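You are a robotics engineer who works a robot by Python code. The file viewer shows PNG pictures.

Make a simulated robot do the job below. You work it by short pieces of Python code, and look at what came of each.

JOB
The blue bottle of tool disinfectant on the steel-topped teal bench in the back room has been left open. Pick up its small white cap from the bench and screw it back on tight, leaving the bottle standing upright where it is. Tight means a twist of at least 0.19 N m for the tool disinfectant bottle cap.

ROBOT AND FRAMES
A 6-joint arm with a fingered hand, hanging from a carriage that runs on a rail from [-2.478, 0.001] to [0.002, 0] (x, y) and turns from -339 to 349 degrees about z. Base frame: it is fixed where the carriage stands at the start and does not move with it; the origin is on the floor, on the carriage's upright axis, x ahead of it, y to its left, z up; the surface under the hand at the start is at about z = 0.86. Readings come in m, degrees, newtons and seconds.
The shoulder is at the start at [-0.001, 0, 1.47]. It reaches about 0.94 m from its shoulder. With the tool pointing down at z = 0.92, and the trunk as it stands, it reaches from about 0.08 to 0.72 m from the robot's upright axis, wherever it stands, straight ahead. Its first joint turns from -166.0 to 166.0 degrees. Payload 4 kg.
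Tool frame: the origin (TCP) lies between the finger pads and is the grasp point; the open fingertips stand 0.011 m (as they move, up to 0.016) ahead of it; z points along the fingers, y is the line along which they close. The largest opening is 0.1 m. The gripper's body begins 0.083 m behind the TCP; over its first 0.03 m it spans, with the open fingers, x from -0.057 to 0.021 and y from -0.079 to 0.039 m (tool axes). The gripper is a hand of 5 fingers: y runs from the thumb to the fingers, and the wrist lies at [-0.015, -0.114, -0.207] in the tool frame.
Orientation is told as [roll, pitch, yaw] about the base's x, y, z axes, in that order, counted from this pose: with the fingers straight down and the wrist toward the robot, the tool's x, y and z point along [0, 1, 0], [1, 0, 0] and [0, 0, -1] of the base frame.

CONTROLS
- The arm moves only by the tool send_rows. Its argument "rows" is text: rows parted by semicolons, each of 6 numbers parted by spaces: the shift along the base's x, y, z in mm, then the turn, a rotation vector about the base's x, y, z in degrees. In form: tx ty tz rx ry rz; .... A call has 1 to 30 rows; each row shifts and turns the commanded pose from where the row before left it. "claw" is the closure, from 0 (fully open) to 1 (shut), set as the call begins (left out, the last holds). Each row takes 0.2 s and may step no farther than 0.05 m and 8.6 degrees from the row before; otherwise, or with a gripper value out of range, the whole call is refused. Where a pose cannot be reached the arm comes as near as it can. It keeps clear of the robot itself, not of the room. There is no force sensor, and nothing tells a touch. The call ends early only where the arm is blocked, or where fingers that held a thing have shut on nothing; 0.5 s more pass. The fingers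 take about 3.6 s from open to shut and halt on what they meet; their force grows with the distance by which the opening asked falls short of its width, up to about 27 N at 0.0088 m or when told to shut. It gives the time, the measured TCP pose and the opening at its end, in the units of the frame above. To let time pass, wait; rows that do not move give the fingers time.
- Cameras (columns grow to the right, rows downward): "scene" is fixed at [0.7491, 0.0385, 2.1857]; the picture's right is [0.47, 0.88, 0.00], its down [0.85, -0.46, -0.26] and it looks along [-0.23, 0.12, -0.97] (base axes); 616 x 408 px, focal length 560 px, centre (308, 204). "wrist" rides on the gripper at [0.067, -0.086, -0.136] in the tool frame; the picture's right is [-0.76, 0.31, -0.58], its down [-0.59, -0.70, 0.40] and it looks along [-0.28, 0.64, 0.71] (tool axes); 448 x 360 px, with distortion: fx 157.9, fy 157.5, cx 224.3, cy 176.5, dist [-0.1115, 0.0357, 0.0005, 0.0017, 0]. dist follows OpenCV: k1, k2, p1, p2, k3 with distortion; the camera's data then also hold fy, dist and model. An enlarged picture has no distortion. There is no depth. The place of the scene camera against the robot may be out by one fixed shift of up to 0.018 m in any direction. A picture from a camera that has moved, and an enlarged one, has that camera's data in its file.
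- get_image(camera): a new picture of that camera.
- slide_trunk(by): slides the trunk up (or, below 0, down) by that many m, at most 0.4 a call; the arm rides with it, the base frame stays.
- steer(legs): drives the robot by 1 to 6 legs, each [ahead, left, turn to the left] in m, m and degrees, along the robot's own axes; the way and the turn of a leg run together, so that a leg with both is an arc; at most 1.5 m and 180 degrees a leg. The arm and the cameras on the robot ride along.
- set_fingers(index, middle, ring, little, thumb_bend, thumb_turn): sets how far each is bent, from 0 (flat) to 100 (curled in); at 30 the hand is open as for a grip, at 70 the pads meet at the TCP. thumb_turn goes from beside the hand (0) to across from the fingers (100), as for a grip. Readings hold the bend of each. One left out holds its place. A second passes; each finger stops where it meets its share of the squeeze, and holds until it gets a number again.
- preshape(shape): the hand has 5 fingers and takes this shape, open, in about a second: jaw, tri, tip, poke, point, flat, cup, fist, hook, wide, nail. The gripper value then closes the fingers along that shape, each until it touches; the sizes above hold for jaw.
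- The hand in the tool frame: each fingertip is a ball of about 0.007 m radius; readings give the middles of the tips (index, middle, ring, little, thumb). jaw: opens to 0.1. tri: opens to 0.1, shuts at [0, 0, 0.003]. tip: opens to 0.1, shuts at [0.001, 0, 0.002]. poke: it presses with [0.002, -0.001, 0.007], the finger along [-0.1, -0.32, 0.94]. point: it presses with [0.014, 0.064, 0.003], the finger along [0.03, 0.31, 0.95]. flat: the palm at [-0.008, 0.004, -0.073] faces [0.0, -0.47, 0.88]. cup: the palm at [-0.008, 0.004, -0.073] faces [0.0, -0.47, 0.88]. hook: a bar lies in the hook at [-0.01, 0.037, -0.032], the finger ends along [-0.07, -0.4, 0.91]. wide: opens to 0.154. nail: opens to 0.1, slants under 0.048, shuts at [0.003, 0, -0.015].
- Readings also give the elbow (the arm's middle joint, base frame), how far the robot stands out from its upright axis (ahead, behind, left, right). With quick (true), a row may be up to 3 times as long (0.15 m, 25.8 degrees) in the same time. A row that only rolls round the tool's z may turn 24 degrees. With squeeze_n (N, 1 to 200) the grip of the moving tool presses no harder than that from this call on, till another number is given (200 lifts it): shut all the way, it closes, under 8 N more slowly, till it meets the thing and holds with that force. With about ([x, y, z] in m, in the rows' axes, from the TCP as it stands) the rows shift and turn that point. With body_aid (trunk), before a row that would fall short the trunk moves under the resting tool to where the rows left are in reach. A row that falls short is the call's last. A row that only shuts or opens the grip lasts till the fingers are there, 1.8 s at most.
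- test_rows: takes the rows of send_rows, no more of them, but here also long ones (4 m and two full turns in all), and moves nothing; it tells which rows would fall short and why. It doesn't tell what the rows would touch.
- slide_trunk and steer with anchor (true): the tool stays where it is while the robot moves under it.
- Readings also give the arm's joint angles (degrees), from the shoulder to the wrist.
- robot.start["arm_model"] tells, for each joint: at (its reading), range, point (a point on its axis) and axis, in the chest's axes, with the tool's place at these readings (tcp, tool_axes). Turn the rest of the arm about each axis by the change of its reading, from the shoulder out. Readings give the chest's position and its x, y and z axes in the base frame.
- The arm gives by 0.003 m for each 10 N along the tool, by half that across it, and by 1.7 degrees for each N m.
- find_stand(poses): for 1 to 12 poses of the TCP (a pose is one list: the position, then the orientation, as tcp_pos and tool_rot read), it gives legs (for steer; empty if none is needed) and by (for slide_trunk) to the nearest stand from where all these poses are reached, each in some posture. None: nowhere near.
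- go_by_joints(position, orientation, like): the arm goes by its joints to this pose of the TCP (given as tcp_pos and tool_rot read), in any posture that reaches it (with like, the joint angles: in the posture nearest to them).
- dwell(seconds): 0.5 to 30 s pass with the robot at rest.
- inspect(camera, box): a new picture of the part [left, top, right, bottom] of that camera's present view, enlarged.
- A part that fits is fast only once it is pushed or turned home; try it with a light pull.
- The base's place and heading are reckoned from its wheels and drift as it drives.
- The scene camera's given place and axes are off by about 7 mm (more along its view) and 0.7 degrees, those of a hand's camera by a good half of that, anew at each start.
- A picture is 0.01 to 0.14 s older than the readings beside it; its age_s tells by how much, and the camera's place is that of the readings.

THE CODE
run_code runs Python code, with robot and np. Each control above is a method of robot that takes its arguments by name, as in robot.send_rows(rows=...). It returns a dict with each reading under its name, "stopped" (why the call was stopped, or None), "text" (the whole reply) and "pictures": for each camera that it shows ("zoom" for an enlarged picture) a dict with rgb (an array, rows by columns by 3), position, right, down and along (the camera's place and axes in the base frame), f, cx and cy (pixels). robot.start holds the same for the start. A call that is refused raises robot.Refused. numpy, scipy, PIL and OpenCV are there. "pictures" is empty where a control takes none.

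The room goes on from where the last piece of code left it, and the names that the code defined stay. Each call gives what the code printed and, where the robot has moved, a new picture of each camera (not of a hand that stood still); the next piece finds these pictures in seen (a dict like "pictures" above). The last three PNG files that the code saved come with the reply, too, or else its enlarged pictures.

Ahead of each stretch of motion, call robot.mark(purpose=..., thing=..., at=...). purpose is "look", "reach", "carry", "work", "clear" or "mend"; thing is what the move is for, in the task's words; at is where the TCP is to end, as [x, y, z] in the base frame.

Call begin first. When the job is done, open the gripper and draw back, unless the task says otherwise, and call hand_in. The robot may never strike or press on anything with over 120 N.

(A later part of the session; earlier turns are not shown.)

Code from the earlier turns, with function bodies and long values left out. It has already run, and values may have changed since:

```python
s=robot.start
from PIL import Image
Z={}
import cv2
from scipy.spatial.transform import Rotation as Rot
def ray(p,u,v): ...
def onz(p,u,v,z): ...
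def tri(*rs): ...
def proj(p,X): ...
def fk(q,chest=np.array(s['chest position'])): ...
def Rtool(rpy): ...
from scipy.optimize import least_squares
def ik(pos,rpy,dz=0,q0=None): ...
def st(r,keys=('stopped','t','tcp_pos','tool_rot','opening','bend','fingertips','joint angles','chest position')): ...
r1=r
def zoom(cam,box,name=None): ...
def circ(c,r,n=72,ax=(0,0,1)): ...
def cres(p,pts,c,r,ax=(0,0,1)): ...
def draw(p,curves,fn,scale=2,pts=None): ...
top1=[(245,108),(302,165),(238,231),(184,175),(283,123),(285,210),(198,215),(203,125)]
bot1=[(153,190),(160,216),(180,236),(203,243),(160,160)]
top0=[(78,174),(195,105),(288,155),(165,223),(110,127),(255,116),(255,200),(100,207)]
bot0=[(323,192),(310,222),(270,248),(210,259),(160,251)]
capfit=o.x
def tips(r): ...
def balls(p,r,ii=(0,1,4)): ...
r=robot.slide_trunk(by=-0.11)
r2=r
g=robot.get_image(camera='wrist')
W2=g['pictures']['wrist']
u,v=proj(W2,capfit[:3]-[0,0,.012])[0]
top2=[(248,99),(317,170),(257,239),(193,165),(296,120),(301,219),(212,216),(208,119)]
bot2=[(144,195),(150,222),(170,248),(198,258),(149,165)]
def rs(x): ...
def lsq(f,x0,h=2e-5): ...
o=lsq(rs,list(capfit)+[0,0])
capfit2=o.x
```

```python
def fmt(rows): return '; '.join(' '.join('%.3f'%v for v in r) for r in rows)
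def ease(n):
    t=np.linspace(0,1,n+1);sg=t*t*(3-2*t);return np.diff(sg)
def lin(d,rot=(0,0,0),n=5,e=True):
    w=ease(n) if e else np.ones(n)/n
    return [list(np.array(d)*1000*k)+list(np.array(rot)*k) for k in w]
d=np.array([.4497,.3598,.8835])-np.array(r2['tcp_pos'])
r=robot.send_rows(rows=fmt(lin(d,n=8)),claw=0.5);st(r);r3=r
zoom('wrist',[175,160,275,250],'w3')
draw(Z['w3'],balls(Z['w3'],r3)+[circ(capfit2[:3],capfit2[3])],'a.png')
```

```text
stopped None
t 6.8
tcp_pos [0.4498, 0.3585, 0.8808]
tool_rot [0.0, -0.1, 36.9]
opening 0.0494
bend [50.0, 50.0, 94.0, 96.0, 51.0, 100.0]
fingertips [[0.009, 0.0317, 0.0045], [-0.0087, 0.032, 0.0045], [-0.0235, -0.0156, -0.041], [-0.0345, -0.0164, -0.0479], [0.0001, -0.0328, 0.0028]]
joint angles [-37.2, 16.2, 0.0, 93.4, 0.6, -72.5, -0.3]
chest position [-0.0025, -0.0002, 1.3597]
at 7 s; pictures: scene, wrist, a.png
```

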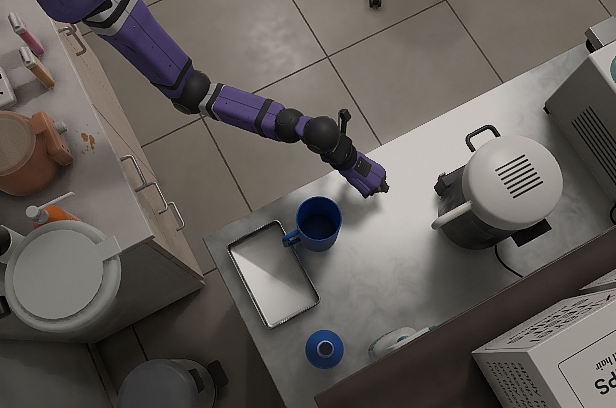

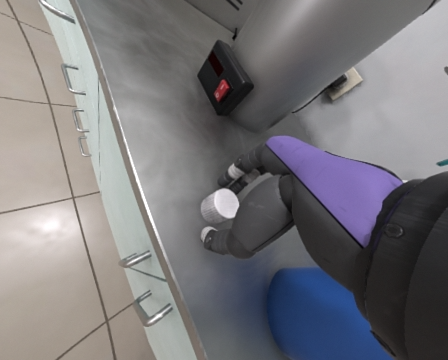

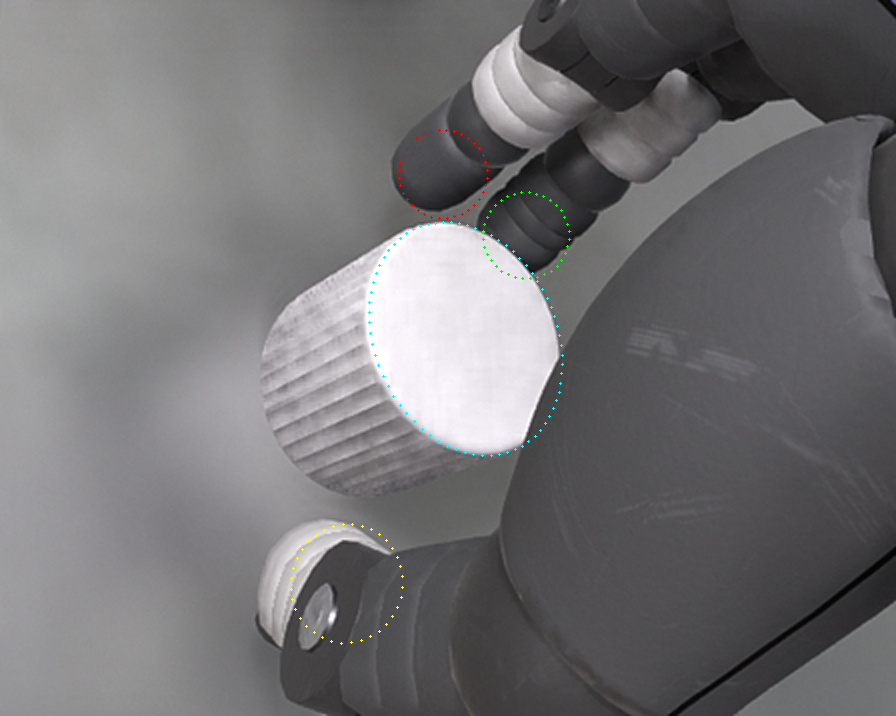

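```python
r=robot.send_rows(rows='0 0 0 0 0 0',claw=1,squeeze_n=15);st(r);r4=r
zoom('wrist',[175,160,275,250],'w4')
draw(Z['w4'],balls(Z['w4'],r4)+[circ(capfit2[:3],capfit2[3]),circ(capfit2[:3]-[0,0,capfit2[4]],capfit2[3])],'a.png')
```

```text
stopped None
t 8.8
tcp_pos [0.45, 0.3587, 0.8811]
tool_rot [0.0, -0.2, 36.9]
opening 0.0219
bend [61.0, 62.0, 98.0, 100.0, 58.0, 100.0]
fingertips [[0.0102, 0.0157, 0.0039], [-0.0081, 0.0183, 0.0029], [-0.0232, -0.019, -0.0487], [-0.032, -0.0181, -0.0566], [0.0002, -0.023, 0.0036]]
joint angles [-37.2, 16.3, 0.0, 93.4, 0.7, -72.5, -0.3]
chest position [-0.0025, -0.0002, 1.3597]
at 9 s; pictures: scene, wrist, a.png
```

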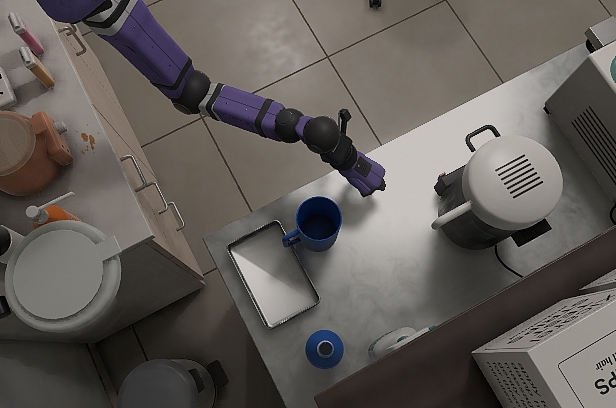

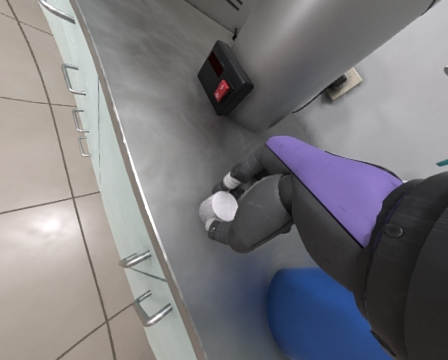

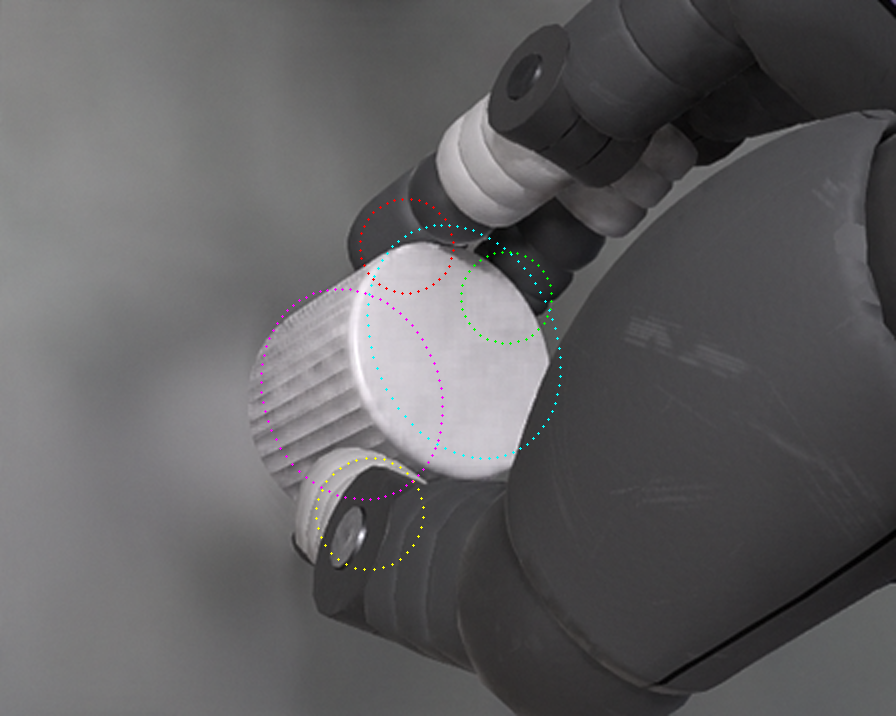

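```python
DZ=-.1095
def bez(P,t):
    P=[np.array(p,float) for p in P]
    while len(P)>1:P=[a*(1-t)+b*t for a,b in zip(P[:-1],P[1:])]
    return P[0]
def rows_from(poses):
    out=[]
    for a,b in zip(poses[:-1],poses[1:]):
        out.append(list((np.array(b[:3])-a[:3])*1000)+list(Rot.from_matrix(Rtool(b[3:])@Rtool(a[3:]).T).as_rotvec(degrees=True)))
    return out
# refine bottle from the first wrist view
for z in (1.04,1.047,1.055): print(z,onz(Z['w_b'],296,104,z))
P=[[.45,.3587,.8811,0,0,37],[.45,.3587,1.0,0,-8,37],[.66,.26,1.11,0,-22,22],[.748,.081,1.105,0,0,28]]
ts=np.r_[0,np.cumsum(ease(20))]
poses=[bez(P,t) for t in ts];q=np.array(r4['joint angles'])
for p in poses:
    q,e,el=ik(p[:3],p[3:],DZ,q);print(p.round(3),q.round(0),round(e,4),'mug',round(np.hypot(p[0]-.498,p[1]-.205),3),'spout',round(np.hypot(p[0]-.642,p[1]-.387),3))
print(robot.test_rows(rows=fmt(rows_from(poses)))['text'])
```

```text
1.04 [0.7676 0.0758 1.04  ]
1.047 [0.7589 0.0775 1.047 ]
1.055 [0.749  0.0796 1.055 ]
[ 0.45   0.359  0.881  0.     0.    37.   ] [-37.  16.   0.  93.   0. -72.  -0.] 0.0 mug 0.161 spout 0.194
[ 0.45   0.359  0.884  0.    -0.175 36.998] [-37.  16.   0.  94.   0. -73.  -0.] 0.0 mug 0.161 spout 0.194
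[ 0.45   0.358  0.891  0.    -0.685 36.966] [-37.  16.   0.  95.   0. -73.  -0.] 0.0 mug 0.161 spout 0.194
[ 0.452  0.358  0.903  0.    -1.515 36.842] [-37.  16.   0.  96.  -0. -74.   0.] 0.0 mug 0.159 spout 0.192
[ 0.456  0.356  0.918  0.    -2.643 36.554] [-36.  17.   0.  98.  -1. -75.   1.] 0.0 mug 0.156 spout 0.188
[ 0.464  0.352  0.936  0.    -4.029 36.039] [-35.  17.   0. 100.  -3. -76.   2.] 0.0 mug 0.15 spout 0.181
[ 0.476  0.345  0.956  0.    -5.601 35.263] [-33.  18.   0. 102.  -7. -77.   5.] 0.0 mug 0.142 spout 0.171
[ 0.493  0.336  0.977  0.    -7.252 34.233] [-30.  20.   0. 102. -15. -78.  11.] 0.0 mug 0.131 spout 0.158
[ 0.514  0.323  0.999  0.    -8.846 32.994] [-26.  23.   0. 102. -27. -78.  21.] 0.0 mug 0.119 spout 0.144
[  0.538   0.307   1.02    0.    -10.231  31.631] [-21.  27.   0. 101. -39. -78.  31.] 0.0 mug 0.109 spout 0.131
[  0.566   0.287   1.04    0.    -11.25   30.25 ] [-17.  31.   0.  98. -49. -77.  39.] 0.0 mug 0.107 spout 0.126
[  0.595   0.264   1.057   0.    -11.766  28.97 ] [-13.  35.   0.  94. -55. -76.  44.] 0.0 mug 0.114 spout 0.131
[  0.624   0.239   1.072   0.    -11.682  27.9  ] [-10.  40.   0.  89. -59. -74.  46.] 0.0 mug 0.131 spout 0.149
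[  0.652   0.213   1.084   0.    -10.962  27.124] [ -7.  44.   0.  83. -61. -73.  46.] 0.0 mug 0.154 spout 0.175
[ 0.677  0.186  1.093  0.    -9.64  26.689] [ -4.  49.   0.  77. -62. -71.  45.] 0.0 mug 0.18 spout 0.204
[ 0.699  0.159  1.099  0.    -7.836 26.588] [ -1.  53.   0.  69. -62. -70.  42.] 0.0 mug 0.206 spout 0.235
[ 0.717  0.134  1.103  0.    -5.743 26.769] [  1.  58.   0.  61. -61. -69.  38.] 0.0 mug 0.23 spout 0.264
[ 0.731  0.113  1.105  0.    -3.62  27.131] [  2.  62.   0.  53. -59. -68.  34.] 0.0 mug 0.25 spout 0.288
[ 0.74   0.096  1.105  0.    -1.764 27.545] [  3.  65.   0.  47. -56. -67.  29.] 0.0 mug 0.266 spout 0.307
[ 0.746  0.085  1.105  0.    -0.473 27.873] [  4.  67.   0.  42. -54. -67.  25.] 0.0 mug 0.276 spout 0.32
[ 0.748  0.081  1.105  0.     0.    28.   ] [  4.  68.   0.  40. -53. -66.  24.] 0.0 mug 0.279 spout 0.324
every row is in reach
fingertips at the last pose, as now bent (base frame): [[0.757, 0.098, 1.103], [0.766, 0.083, 1.104], [0.741, 0.053, 1.154], [0.746, 0.045, 1.164], [0.727, 0.071, 1.103]]
at 9 s; pictures: scene, wrist
```

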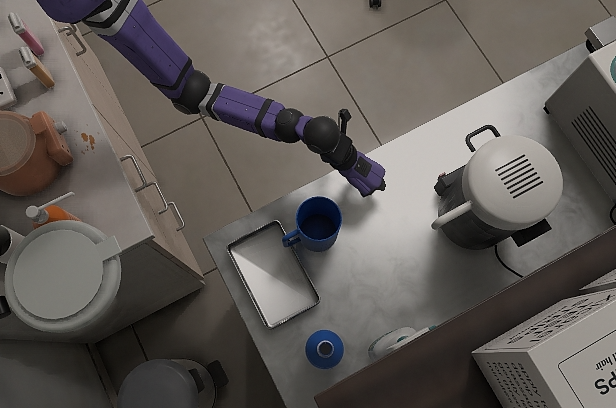

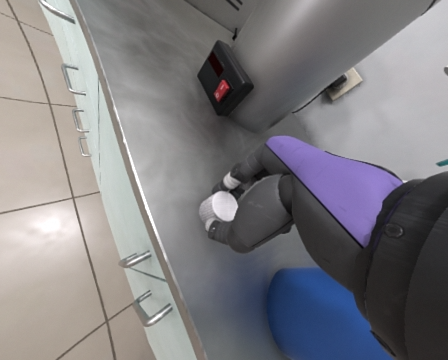

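```python
P=[[.45,.3587,.8811,0,0,37],[.45,.3587,1.0,0,-6,37],[.65,.26,1.115,0,-18,14],[.748,.081,1.113,0,0,28]]
ts=np.r_[0,np.cumsum(ease(22))]
poses=[bez(P,t) for t in ts]
rw=fmt(rows_from(poses))
tt=robot.test_rows(rows=rw)['text'];print(tt)
assert tt.startswith('every row')
robot.mark(purpose='carry',thing='small white cap',at=[.752,.079,1.06])
r=robot.send_rows(rows=rw);st(r);r5=r
zoom('wrist',[160,165,260,255],'w5')
zoom('wrist',[120,140,300,290],'w5w')
```

```text
every row is in reach
fingertips at the last pose, as now bent (base frame): [[0.757, 0.099, 1.111], [0.766, 0.083, 1.112], [0.741, 0.053, 1.162], [0.746, 0.045, 1.171], [0.727, 0.071, 1.111]]
stopped None
t 13.7
tcp_pos [0.7472, 0.0827, 1.1148]
tool_rot [-0.1, -0.1, 28.1]
opening 0.0219
bend [61.0, 62.0, 100.0, 100.0, 58.0, 100.0]
fingertips [[0.0094, 0.0163, 0.0039], [-0.0083, 0.0162, 0.0027], [-0.023, -0.0201, -0.0539], [-0.032, -0.0171, -0.0614], [0.0, -0.0218, 0.0028]]
joint angles [4.2, 69.2, 0.0, 39.7, -54.8, -67.0, 25.8]
chest position [-0.0015, 0.0004, 1.36]
at 14 s; pictures: scene, wrist, 035_zoom.png, 036_zoom.png
```

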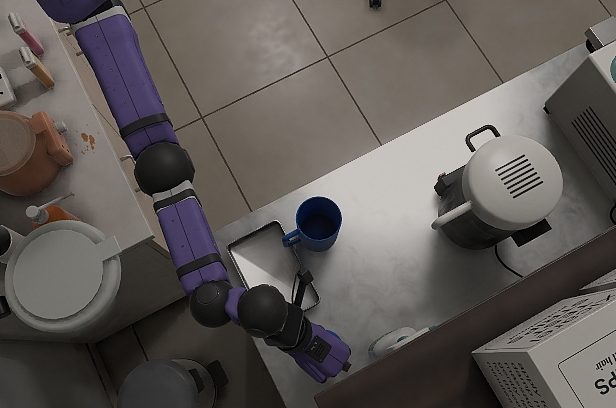

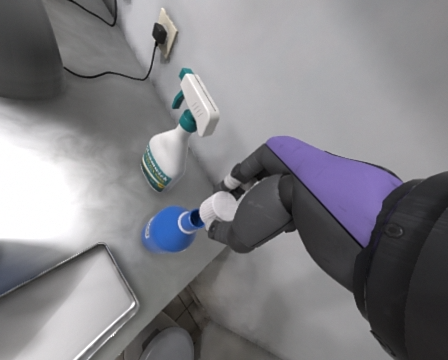

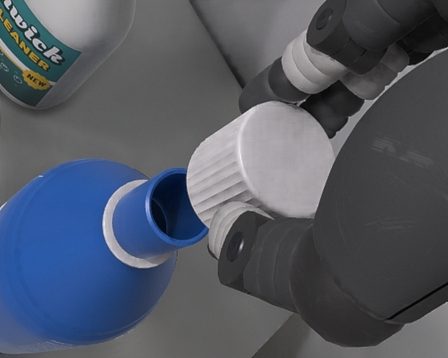

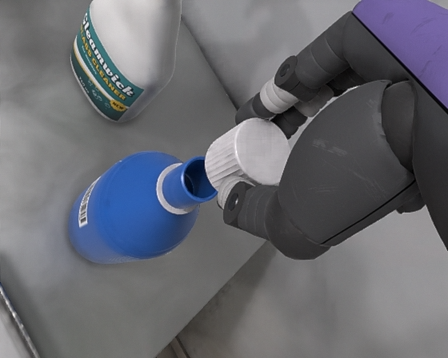

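```python
zoom('wrist',[170,182,245,242],'w5z')
def crop(p,box,sc,fn,grid=10,gain=1):
    l,t,rr,b=box
    im=cv2.resize(np.ascontiguousarray(p['rgb'][t:b,l:rr]),None,fx=sc,fy=sc,interpolation=cv2.INTER_CUBIC)
    im=np.clip(im.astype(float)*gain,0,255).astype(np.uint8)
    for x in range((l//grid+1)*grid,rr,grid):
        for y in range((t//grid+1)*grid,b,grid):
            cv2.circle(im,(int((x-l+.5)*sc),int((y-t+.5)*sc)),1,(255,255,0),-1)
        if x%(2*grid)==0:cv2.putText(im,str(x),(int((x-l+.5)*sc)-12,12),0,.4,(255,255,0))
    for y in range((t//grid+1)*grid,b,grid):
        if y%(2*grid)==0:cv2.putText(im,str(y),(0,int((y-t+.5)*sc)+4),0,.4,(255,255,0))
    Image.fromarray(im).save(fn)
crop(Z['w5z'],(20,110,260,340),4,'a.png')
crop(Z['w5z'],(160,20,420,270),4,'b.png')
crop(Z['w_b'],(220,70,340,175),8,'c.png')
```

```text
at 14 s; pictures: a.png, b.png, c.png
```

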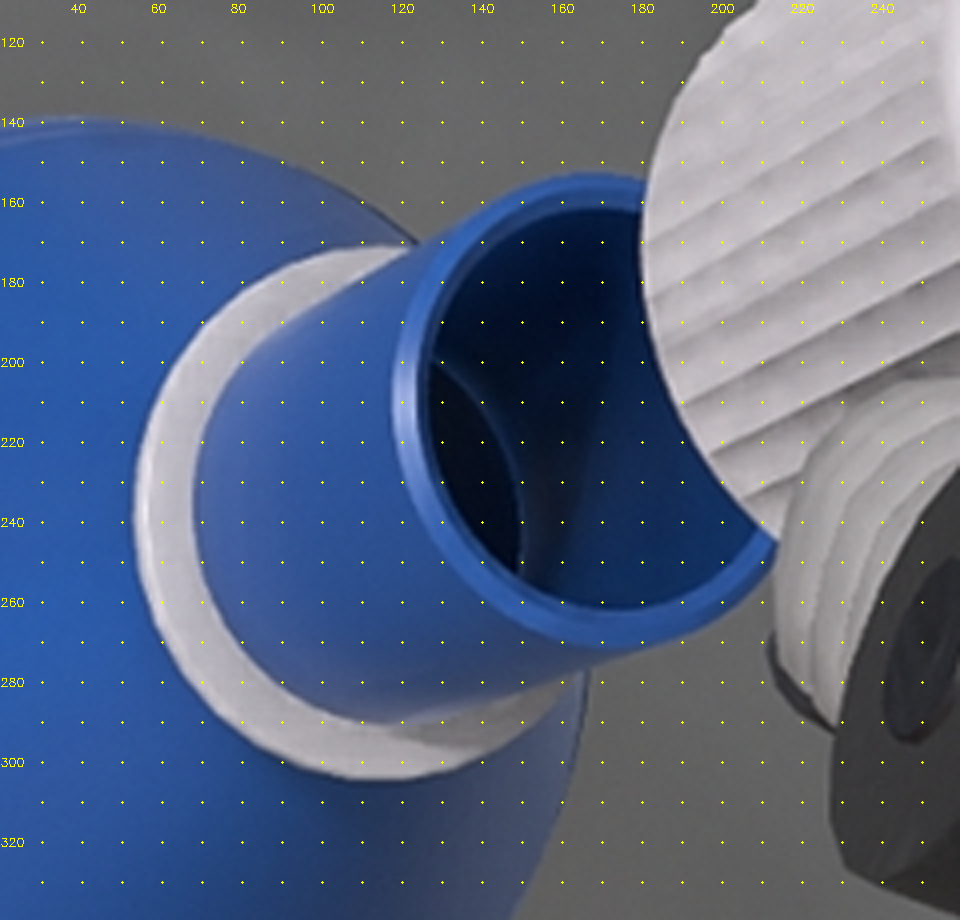

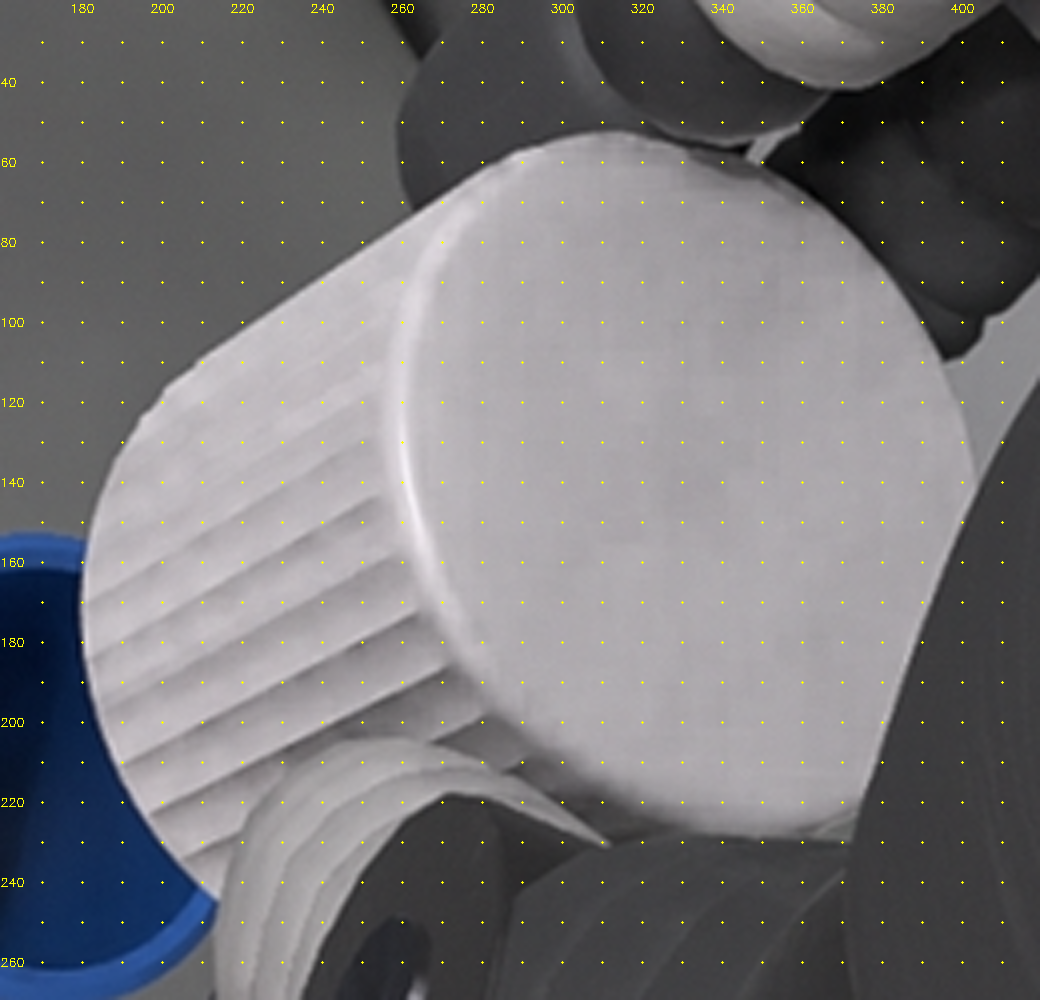

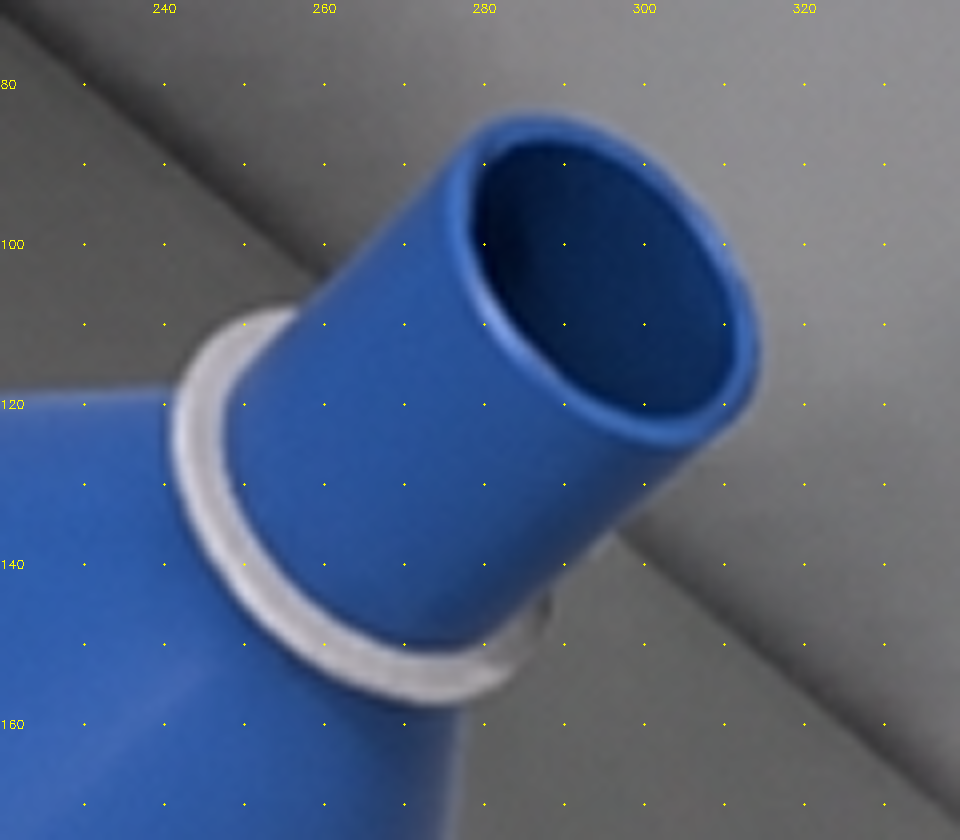

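```python
def cp(pts,l,t,sc): return np.array(pts,float)/sc+[l-.5,t-.5]
in5=cp([(600,209),(530,218),(470,265),(438,330),(428,400),(440,480),(480,550),(540,595),(620,610),(690,592),(740,550)],20,110,4)
out5=cp([(590,173),(640,180),(392,400),(405,490),(450,570),(520,627),(620,649),(700,625),(760,570)],20,110,4)
col5=cp([(370,246),(280,268),(200,335),(150,425),(134,520),(150,620),(200,700),(280,760),(380,780),(470,765),(540,715)],20,110,4)
nb5=cp([(195,500),(205,590),(250,670),(310,712),(380,726),(210,420)],20,110,4)
in0=cp([(545,139),(490,160),(473,220),(495,300),(550,370),(620,411),(675,419),(725,385),(736,330),(710,250),(650,180)],220,70,8)
out0=cp([(540,113),(620,137),(700,205),(750,295),(760,350),(740,410),(670,445)],220,70,8)
col0=cp([(280,307),(215,335),(175,400),(180,500),(240,600),(330,675),(430,705),(510,675),(550,620)],220,70,8)
def rs(x):
    c=x[:3];c0=c+[0,x[8],0]
    return np.r_[cres(Z['w5z'],in5,c,x[3]),cres(Z['w5z'],out5,c,x[4]),cres(Z['w5z'],col5,c-[0,0,x[6]],x[5]),cres(Z['w5z'],nb5,c-[0,0,x[7]],x[4]),
       cres(Z['w_b'],in0,c0,x[3]),cres(Z['w_b'],out0,c0,x[4]),cres(Z['w_b'],col0,c0-[0,0,x[6]],x[5])]
o=lsq(rs,[.755,.079,1.05,.0115,.0135,.017,.028,.027,0]);print('neck',o.x,o.fun.std());neck=o.x
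tf=cp([(610,130),(690,142),(780,180),(860,245),(925,330),(965,425),(540,143),(385,420),(410,580),(490,715),(600,795)],160,20,4)
bt=cp([(165,388),(115,460),(88,540),(80,620),(95,710),(135,795),(200,880)],160,20,4)
def rs2(x):
    ax=np.array([x[3]*30,x[4]*30,1]);ax/=np.linalg.norm(ax)
    return np.r_[cres(Z['w5z'],tf,x[:3]+ax*.0292,.0162,ax),cres(Z['w5z'],bt,x[:3],.0162,ax)]
o=lsq(rs2,[.747,.082,1.095,0,0]);print('cap bottom',o.x[:3],'tilt',np.degrees(o.x[3:]*30),o.fun.round(1))
o2=lsq(lambda x:rs2(np.r_[x,0,0]),[.747,.082,1.095]);print('level',o2.x,o2.fun.round(1))
print('in tool',Rtool(r5['tool_rot']).T@(o2.x-r5['tcp_pos']),Rtool(r5['tool_rot']).T@(o.x[:3]-r5['tcp_pos']))
ls=[((480,172),(210,352)),((420,612),(125,765)),((450,662),(150,818)),((392,557),(105,708)),((378,495),(92,660))]
for l in ls:
    p=cp(l,160,20,4);n=np.cross(ray(Z['w5z'],*p[0])[1],ray(Z['w5z'],*p[1])[1]);n/=np.linalg.norm(n);print(n,np.degrees(n[2]))
draw(Z['w5z'],[circ(neck[:3],neck[4]),circ(neck[:3]-[0,0,neck[6]],neck[5]),circ(o2.x,.0162),circ(o2.x+[0,0,.0292],.0162)],'a.png')
draw(Z['w5w'],[circ([*neck[:2],.861],.038),circ([*neck[:2],.97],.04)],'b.png')
```

```text
neck [ 0.7464  0.0826  1.0566  0.0115  0.0135  0.0167  0.0311  0.0299 -0.0022] 0.5290204913714962
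cap bottom [0.7455 0.0822 1.0933] tilt [-1.1738  1.5538] [ 0.  -0.9 -0.5 -0.1  0.6  0.5  0.5 -1.   0.7  1.  -1.2  0.3 -0.2 -0.1  0.4  0.4 -0.5  0. ]
level [0.7454 0.0827 1.0929] [ 0.9 -0.4 -0.1  0.5  1.3  1.3  2.1  2.5  3.6  2.7 -0.8 -1.8 -2.  -1.6 -0.8 -0.5 -1.1 -0.3]
in tool [ 0.0008 -0.0016  0.0219] [ 0.0004 -0.0017  0.0215]
[-0.0186  0.9993 -0.0326] -1.8676270017180918
[ 0.1349  0.9903 -0.0339] -1.9434602132645507
[ 0.1447  0.9884 -0.0456] -2.615230097506808
[ 0.1187  0.9926 -0.0255] -1.4582946995067663
[ 0.0754  0.9965 -0.0362] -2.073892273825451
at 14 s; pictures: a.png, b.png
```

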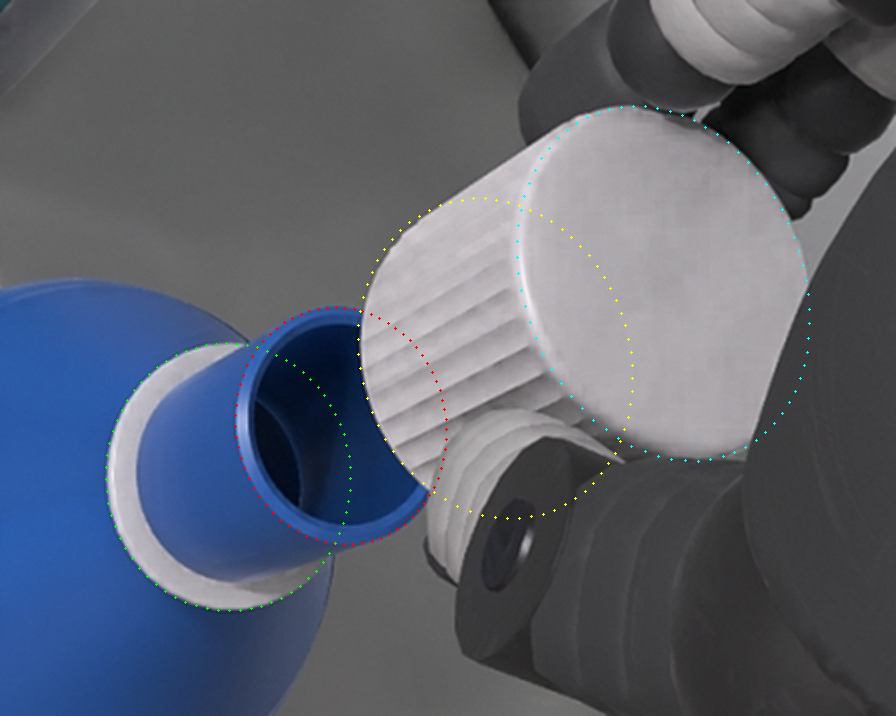

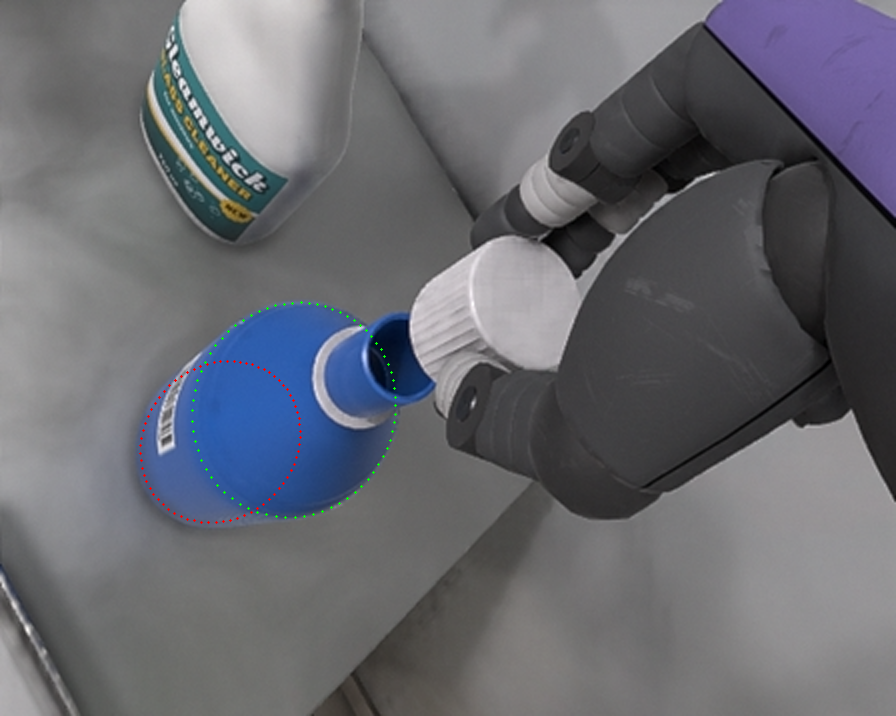

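```python
for z in (1.08,1.055):
  for sg in (1,-1):
    q=np.array([-6,55,0,50,0,-70,0.])
    for yaw in range(0,51,1):
        q,e,el=ik([.748,.083,z],[0,0,sg*yaw],DZ,q)
        if yaw in(0,10,20,30,35,40,45):print(z,sg*yaw,q.round(0),round(e,4))
for y0,y1 in((36,-34),(40,-38),(43,-41)):
    print(y0,y1,robot.test_rows(rows=fmt([[1,0,-32,0,0,y0-28],[0,0,-25,0,0,0]]+[[0,0,0,0,0,(y1-y0)/10]]*10))['text'])
```

```text
1.08 0 [ -9.  57.   0.  58.  25. -77. -17.] 0.0
1.08 10 [ -2.  57.   0.  57. -22. -77.  15.] 0.0
1.08 20 [  2.  61.   0.  49. -42. -70.  23.] 0.0
1.08 30 [  4.  67.   0.  38. -50. -64.  19.] 0.0
1.08 35 [  5.  70.   0.  31. -52. -61.  14.] 0.0
1.08 40 [  5.  74.   0.  21. -51. -57.   7.] 0.0
1.08 45 [  5.  82.   0.   4. -46. -50.  -5.] 0.0026
1.08 0 [ -9.  57.   0.  58.  25. -77. -17.] 0.0
1.08 -10 [-13.  61.   0.  51.  47. -71. -26.] 0.0
1.08 -20 [-15.  65.   0.  43.  57. -65. -24.] 0.0
1.08 -30 [-17.  70.   0.  31.  61. -60. -16.] 0.0
1.08 -35 [-18.  74.   0.  23.  60. -57.  -9.] 0.0
1.08 -40 [-18.  81.   0.   6.  55. -51.   4.] 0.0
1.08 -45 [-19.  83.   0.   2.  56. -50.   9.] 0.0087
1.055 0 [ -8.  55.   0.  57.  19. -75. -12.] 0.0
1.055 10 [ -2.  55.   0.  57. -17. -74.  10.] 0.0
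1.055 20 [  2.  59.   0.  49. -38. -69.  18.] 0.0
1.055 30 [  4.  64.   0.  38. -47. -63.  15.] 0.0
1.055 35 [  5.  68.   0.  31. -48. -59.  11.] 0.0
1.055 40 [  5.  72.   0.  21. -48. -55.   4.] 0.0
1.055 45 [  5.  80.   0.   5. -44. -49.  -7.] 0.0037
1.055 0 [ -8.  55.   0.  57.  19. -75. -12.] 0.0
1.055 -10 [-13.  58.   0.  51.  42. -70. -21.] 0.0
1.055 -20 [-15.  62.   0.  43.  53. -64. -20.] 0.0
1.055 -30 [-17.  68.   0.  31.  57. -58. -13.] 0.0
1.055 -35 [-18.  72.   0.  22.  57. -55.  -6.] 0.0
1.055 -40 [-18.  80.   0.   3.  51. -49.   9.] 0.0004
1.055 -45 [-18.  81.   0.   2.  54. -49.  12.] 0.0094
36 -34 every row is in reach
fingertips at the last pose, as now bent (base frame): [[0.767, 0.081, 1.054], [0.757, 0.065, 1.055], [0.719, 0.074, 1.111], [0.716, 0.065, 1.119], [0.73, 0.095, 1.054]]
40 -38 every row is in reach
fingertips at the last pose, as now bent (base frame): [[0.766, 0.079, 1.054], [0.756, 0.065, 1.055], [0.718, 0.076, 1.111], [0.715, 0.067, 1.119], [0.731, 0.096, 1.054]]
43 -41 every row is in reach
fingertips at the last pose, as now bent (base frame): [[0.766, 0.078, 1.054], [0.755, 0.064, 1.055], [0.718, 0.078, 1.111], [0.714, 0.069, 1.119], [0.732, 0.097, 1.054]]
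at 14 s; pictures: scene, wrist
```

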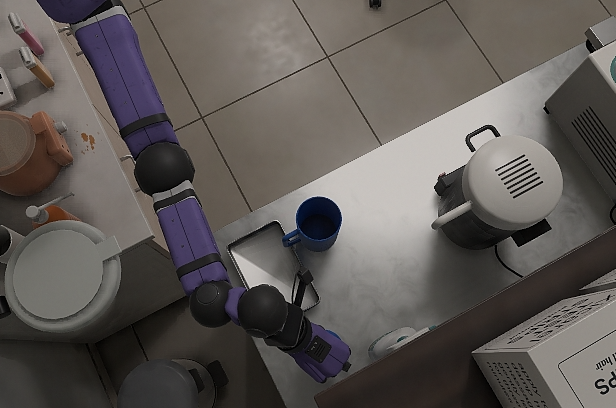

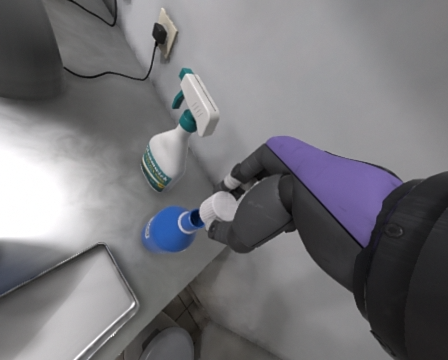

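```python
Rc=Rot.from_rotvec([0,0,9.5],degrees=True)*Rot.from_rotvec([1.7,0.8,0],degrees=True)
r=robot.send_rows(rows=fmt(lin([.0009,.0004,-.029],Rc.as_rotvec(degrees=True),n=7)),about=[-.0017,-.0005,-.0215]);st(r);r6=r
zoom('wrist',[170,182,245,242],'w6z')
capb_t=Rtool(r5['tool_rot']).T@(o.x[:3]-r5['tcp_pos']);ax=np.array([o.x[3]*30,o.x[4]*30,1]);capax_t=Rtool(r5['tool_rot']).T@ax/np.linalg.norm(ax)
def cappose(r): R=Rtool(r['tool_rot']);return r['tcp_pos']+R@capb_t,R@capax_t
cb,ca=cappose(r6);print(cb,ca)
draw(Z['w6z'],[circ(neck[:3],neck[4]),circ(neck[:3]-[0,0,neck[6]],neck[5]),circ(cb,.0162,72,ca),circ(cb+ca*.0292,.0162,72,ca)],'a.png')
crop(Z['w6z'],(60,90,300,320),4,'b.png')
```

```text
stopped None
t 15.6
tcp_pos [0.7481, 0.0821, 1.0857]
tool_rot [1.6, -0.1, 37.3]
opening 0.0217
bend [61.0, 62.0, 100.0, 100.0, 58.0, 100.0]
fingertips [[0.0094, 0.0163, 0.0039], [-0.0083, 0.0162, 0.0027], [-0.0222, -0.0194, -0.0547], [-0.0312, -0.0173, -0.0636], [0.0013, -0.0233, 0.0024]]
joint angles [5.5, 74.6, 0.0, 21.6, -51.6, -57.0, 10.8]
chest position [-0.0015, 0.0004, 1.36]
[0.7461 0.0819 1.0642] [-0.0066 -0.0001  1.    ]
at 16 s; pictures: scene, wrist, a.png, b.png
```

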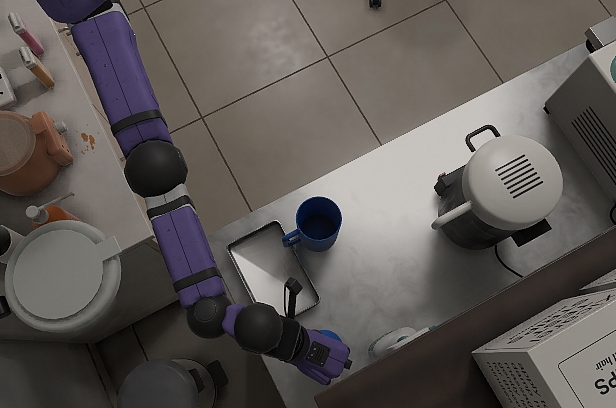

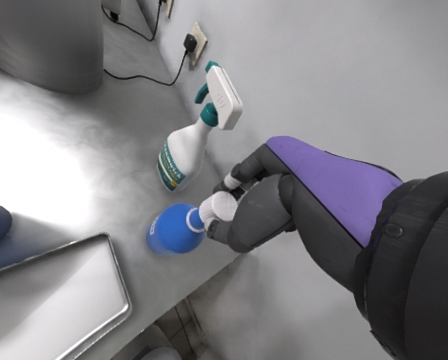

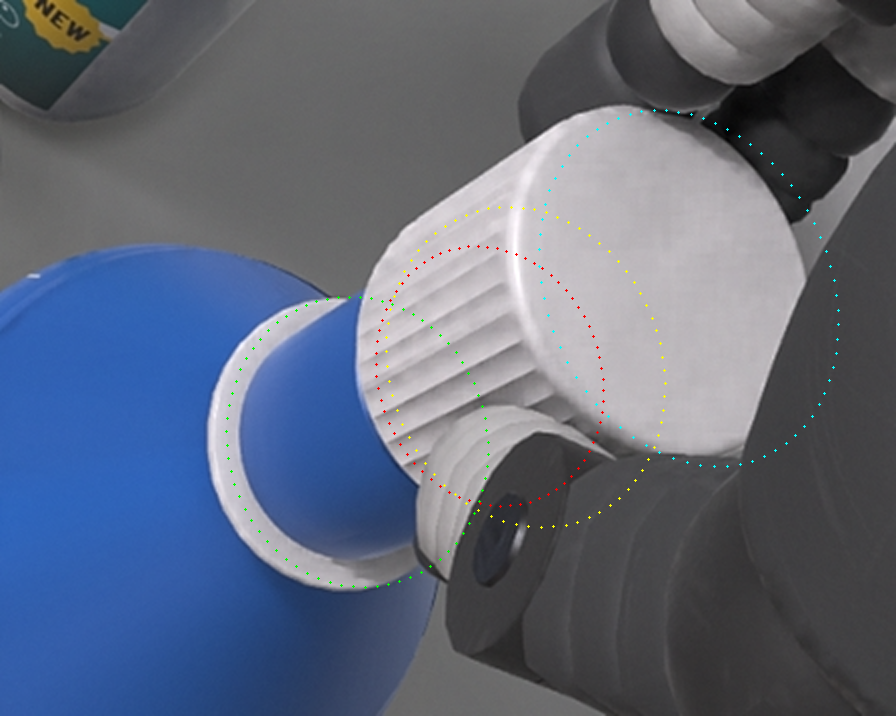

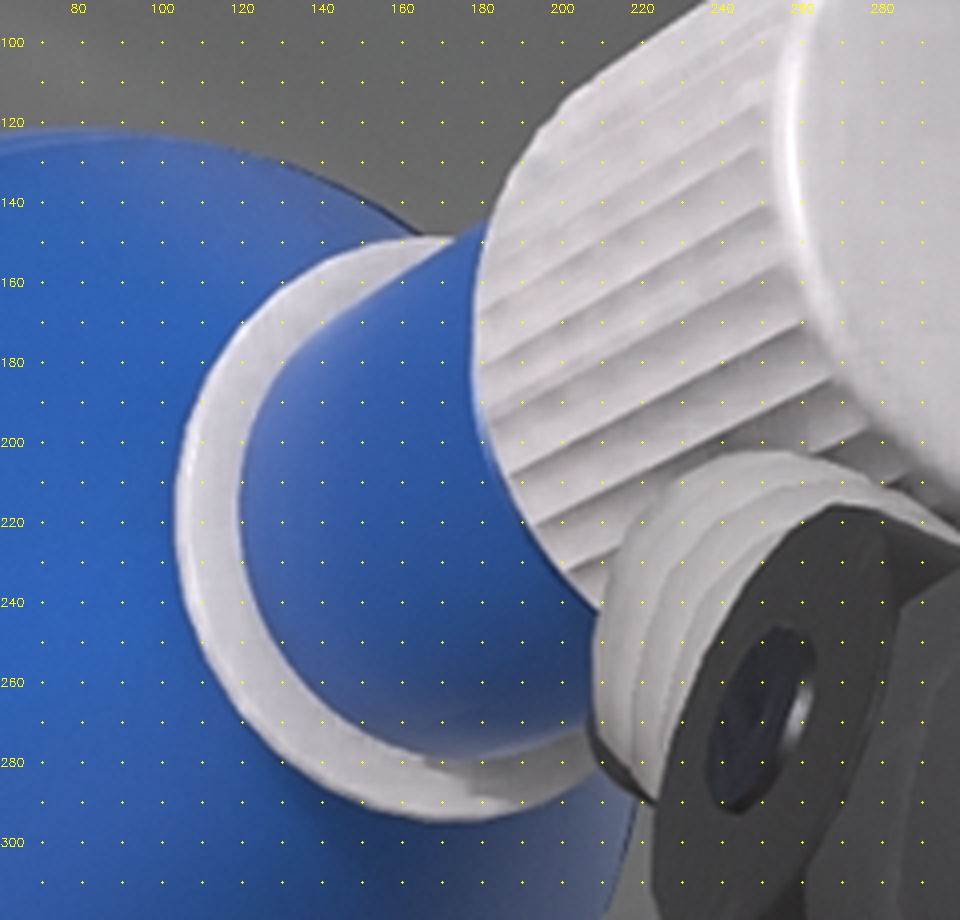

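```python
for nm,rr in (('w_b',s),('w1_c',r1),('w2_c',r2),('w3',r3),('w4',r4),('w5z',r5),('w6z',r6)):
    R=Rtool(rr['tool_rot']);p=Z[nm];print(nm,R.T@(p['position']-rr['tcp_pos']),R.T@p['along'],p['f'],p['cx'],p['cy'])
col6=cp([(420,236),(330,256),(250,312),(197,400),(175,510),(192,620),(250,725),(340,797),(450,822),(540,805)],60,90,4)
nb6=cp([(240,500),(255,600),(300,685),(370,740),(460,758),(258,405)],60,90,4)
bt6=cp([(560,105),(510,175),(482,260),(472,350),(487,440),(530,530),(590,605)],60,90,4)
tf6=np.r_[cp([(620,106),(670,113),(720,137),(760,180),(790,230),(803,270),(580,112)],0,0,2),cp([(775,130),(800,290),(870,420)],60,90,4)]
def rs(x):
    c=x[:3];return np.r_[cres(Z['w6z'],col6,c-[0,0,neck[6]],neck[5]),cres(Z['w6z'],nb6,c-[0,0,neck[7]],neck[4])]
on=lsq(rs,neck[:3]);print('neck',on.x,on.fun.round(1))
on2=lsq(lambda x:rs(np.r_[x,neck[2]]),neck[:2]);print('neck z fixed',on2.x,on2.fun.round(1))
def rs2(x):
    ax=np.array([x[3]*30,x[4]*30,1]);ax/=np.linalg.norm(ax)
    return np.r_[cres(Z['w6z'],tf6,x[:3]+ax*.0292,.0162,ax),cres(Z['w6z'],bt6,x[:3],.0162,ax)]
oc=lsq(rs2,[.747,.082,1.064,0,0]);print('cap bottom',oc.x[:3],'tilt',np.degrees(oc.x[3:]*30),oc.fun.round(1))
```

```text
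w_b [ 0.0659 -0.0872 -0.1343] [-0.2818  0.6425  0.7126] 787.3 298.0 264.3
w1_c [ 0.0668 -0.0869 -0.1339] [-0.2823  0.6409  0.7139] 1000.2 572.0 -175.9
w2_c [ 0.0665 -0.087  -0.1346] [-0.2827  0.6416  0.7129] 840.4 371.3 -51.1
w3 [ 0.0677 -0.0871 -0.1362] [-0.2831  0.641   0.7133] 608.4 221.6 64.5
w4 [ 0.0678 -0.0869 -0.1363] [-0.2832  0.6401  0.7141] 608.4 221.6 64.5
w5z [ 0.0669 -0.0852 -0.135 ] [-0.2862  0.6401  0.7129] 908.3 325.0 -31.9
w6z [ 0.0684 -0.0854 -0.1338] [-0.2823  0.6401  0.7145] 908.3 325.0 -31.9
neck [0.7439 0.0832 1.0572] [ 0.   0.1  0.4 -0.2 -0.1 -0.1  0.2  0.3 -0.2 -0.2 -0.8 -0.5  0.6  0.7 -0.5  0.2]
neck z fixed [0.7441 0.0832] [ 0.3  0.3  0.5 -0.2 -0.1 -0.1  0.2  0.4 -0.   0.  -0.8 -0.6  0.6  0.7 -0.4  0.2]
cap bottom [0.7438 0.0835 1.0632] tilt [-0.0812  0.0282] [-0.5 -0.6  0.5 -0.5  0.   0.1  1.4 -0.8 -0.   0.5  0.6 -0.3 -0.9  0.   0.4 -0.1  0.2]
at 16 s; pictures: none, as the robot has not moved
```

```python
r=robot.send_rows(rows=fmt(lin([.0003,-.0002,-.019],n=7)));st(r);r7=r
zoom('wrist',[170,182,245,242],'w7z')
def side(names,fn,sc=1):
    im=np.hstack([Z[n]['rgb'] for n in names]);Image.fromarray(cv2.resize(im,None,fx=sc,fy=sc,interpolation=cv2.INTER_CUBIC)).save(fn)
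side(['w6z','w7z'],'a.png',1.6)
```

```text
stopped None
t 17.2
tcp_pos [0.7471, 0.0818, 1.0673]
tool_rot [1.6, -0.1, 37.3]
opening 0.0206
bend [61.0, 61.0, 100.0, 100.0, 58.0, 100.0]
fingertips [[0.0094, 0.0163, 0.0039], [-0.0083, 0.0182, 0.0043], [-0.0222, -0.0194, -0.0547], [-0.0312, -0.0173, -0.0636], [-0.0008, -0.0233, 0.0031]]
joint angles [5.4, 73.2, 0.0, 21.2, -49.3, -55.9, 8.2]
chest position [-0.0016, 0.0004, 1.36]
at 17 s; pictures: scene, wrist, a.png
```

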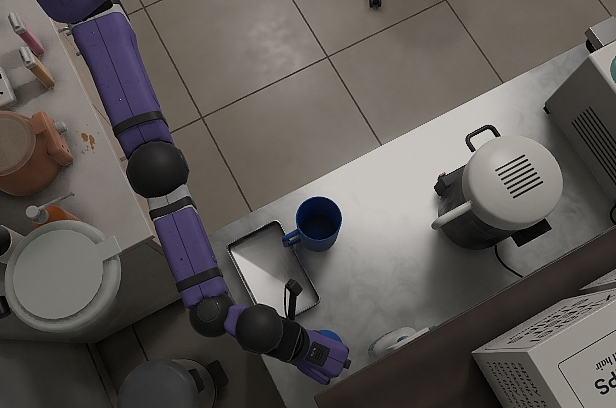

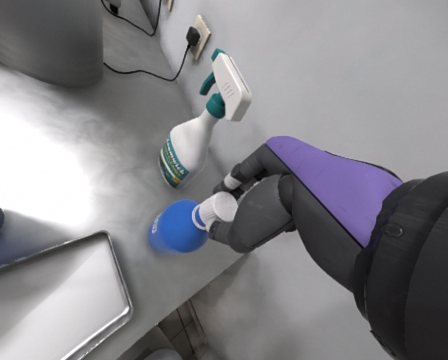

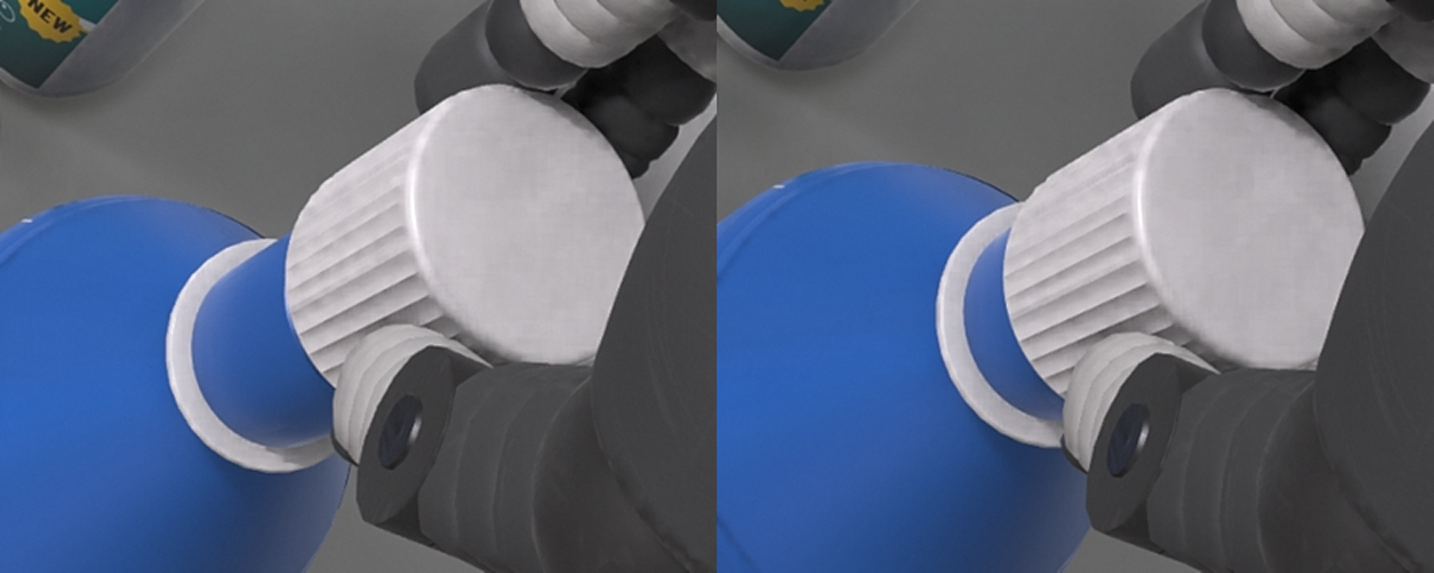

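```python
from scipy.ndimage import map_coordinates,gaussian_filter,gaussian_filter1d
def edges(p,c,r,ax,a0,a1,w=7,n=120):
    # bright inside -> dark outside in the red channel; a0..a1 picture angles of the outward normal
    im=gaussian_filter(p['rgb'][...,0].astype(float),.7);P=proj(p,circ(c,r,n,ax));m=P.mean(0);out=[]
    for i in range(n):
        tg=P[(i+1)%n]-P[i-1];nn=np.array([tg[1],-tg[0]]);nn/=np.linalg.norm(nn)
        if nn@(P[i]-m)<0:nn=-nn
        a=np.degrees(np.arctan2(nn[1],nn[0]))%360
        if not a0<=a<=a1: continue
        t=np.arange(-w,w+.01,.25);Q=P[i]+np.outer(t,nn);v=map_coordinates(im,[Q[:,1],Q[:,0]],order=1)
        g=gaussian_filter1d(v,2,order=1);j=np.argmin(g)
        if g[j]<-3 and 0<j<len(t)-1: out.append(Q[j])
    return np.array(out)
def lsqr(f,x0,h=2e-5):
    def J(x): return np.stack([(f(x+h*e)-f(x-h*e))/(2*h) for e in np.eye(len(x))],1)
    return least_squares(f,np.array(x0,float),jac=J,x_scale=.001,loss='soft_l1',f_scale=.7)
def camR(p): return np.array([p['right'],p['down'],p['along']]).T
capb_c=camR(Z['w6z']).T@(oc.x[:3]-Z['w6z']['position'])
def axv(x): a=np.array([x[3]*30,x[4]*30,1]);return a/np.linalg.norm(a)
def measure(nm,gap0,fn='m.png',init=None):
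    p=Z[nm];x=np.r_[p['position']+camR(p)@capb_c if init is None else init,0,0]
    for w in (11,5,3):
        a=axv(x);eb=edges(p,x[:3],.0162,a,140,195,w);et=edges(p,x[:3]+a*.0292,.0162,a,245,335,w)
        f=lambda x:np.r_[cres(p,eb,x[:3],.0162,axv(x)),cres(p,et,x[:3]+axv(x)*.0292,.0162,axv(x)),x[3:]*1000]
        o=lsqr(f,x);x=o.x
    c=x[:3]-[0,0,gap0+.0012]
    for w in (10,5,3):
        ec=edges(p,c,neck[5],(0,0,1),100,225,w)
        o2=lsqr(lambda c:cres(p,ec,c,neck[5]),c);c=o2.x
    v=x[:3]-p['position'];v[2]=0;v/=np.linalg.norm(v);lat=np.array([-v[1],v[0],0])
    o3=lsqr(lambda y:cres(p,ec,x[:3]+lat*y[0]-[0,0,y[1]],neck[5]),[0,gap0])
    print(nm,'cap',x[:3],'tilt',np.degrees(x[3:]*30).round(1),'res',o.fun.std().round(2),'collar',c,'| coaxial: lat %.4f gap %.4f'%(o3.x[0],o3.x[1]-.0012),'| cap in cam',camR(p).T@(x[:3]-p['position']))
    draw(p,[circ(c,neck[5]),circ(x[:3],.0162,72,axv(x)),circ(x[:3]+axv(x)*.0292,.0162,72,axv(x))],fn)
    return x,c
measure('w6z',.036,'a.png');measure('w7z',.018,'b.png');
```

```text
w6z cap [0.7434 0.0836 1.0651] tilt [-4.2 -0.5] res 0.71 collar [0.7453 0.0832 1.0229] | coaxial: lat -0.0004 gap 0.0365 | cap in cam [-0.0143  0.0416  0.1816]
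w7z cap [0.7458 0.0814 1.046 ] tilt [-1.7 -1.3] res 0.58 collar [0.7476 0.0815 1.0235] | coaxial: lat 0.0000 gap 0.0176 | cap in cam [-0.0145  0.0421  0.1825]
at 17 s; pictures: a.png, b.png
```

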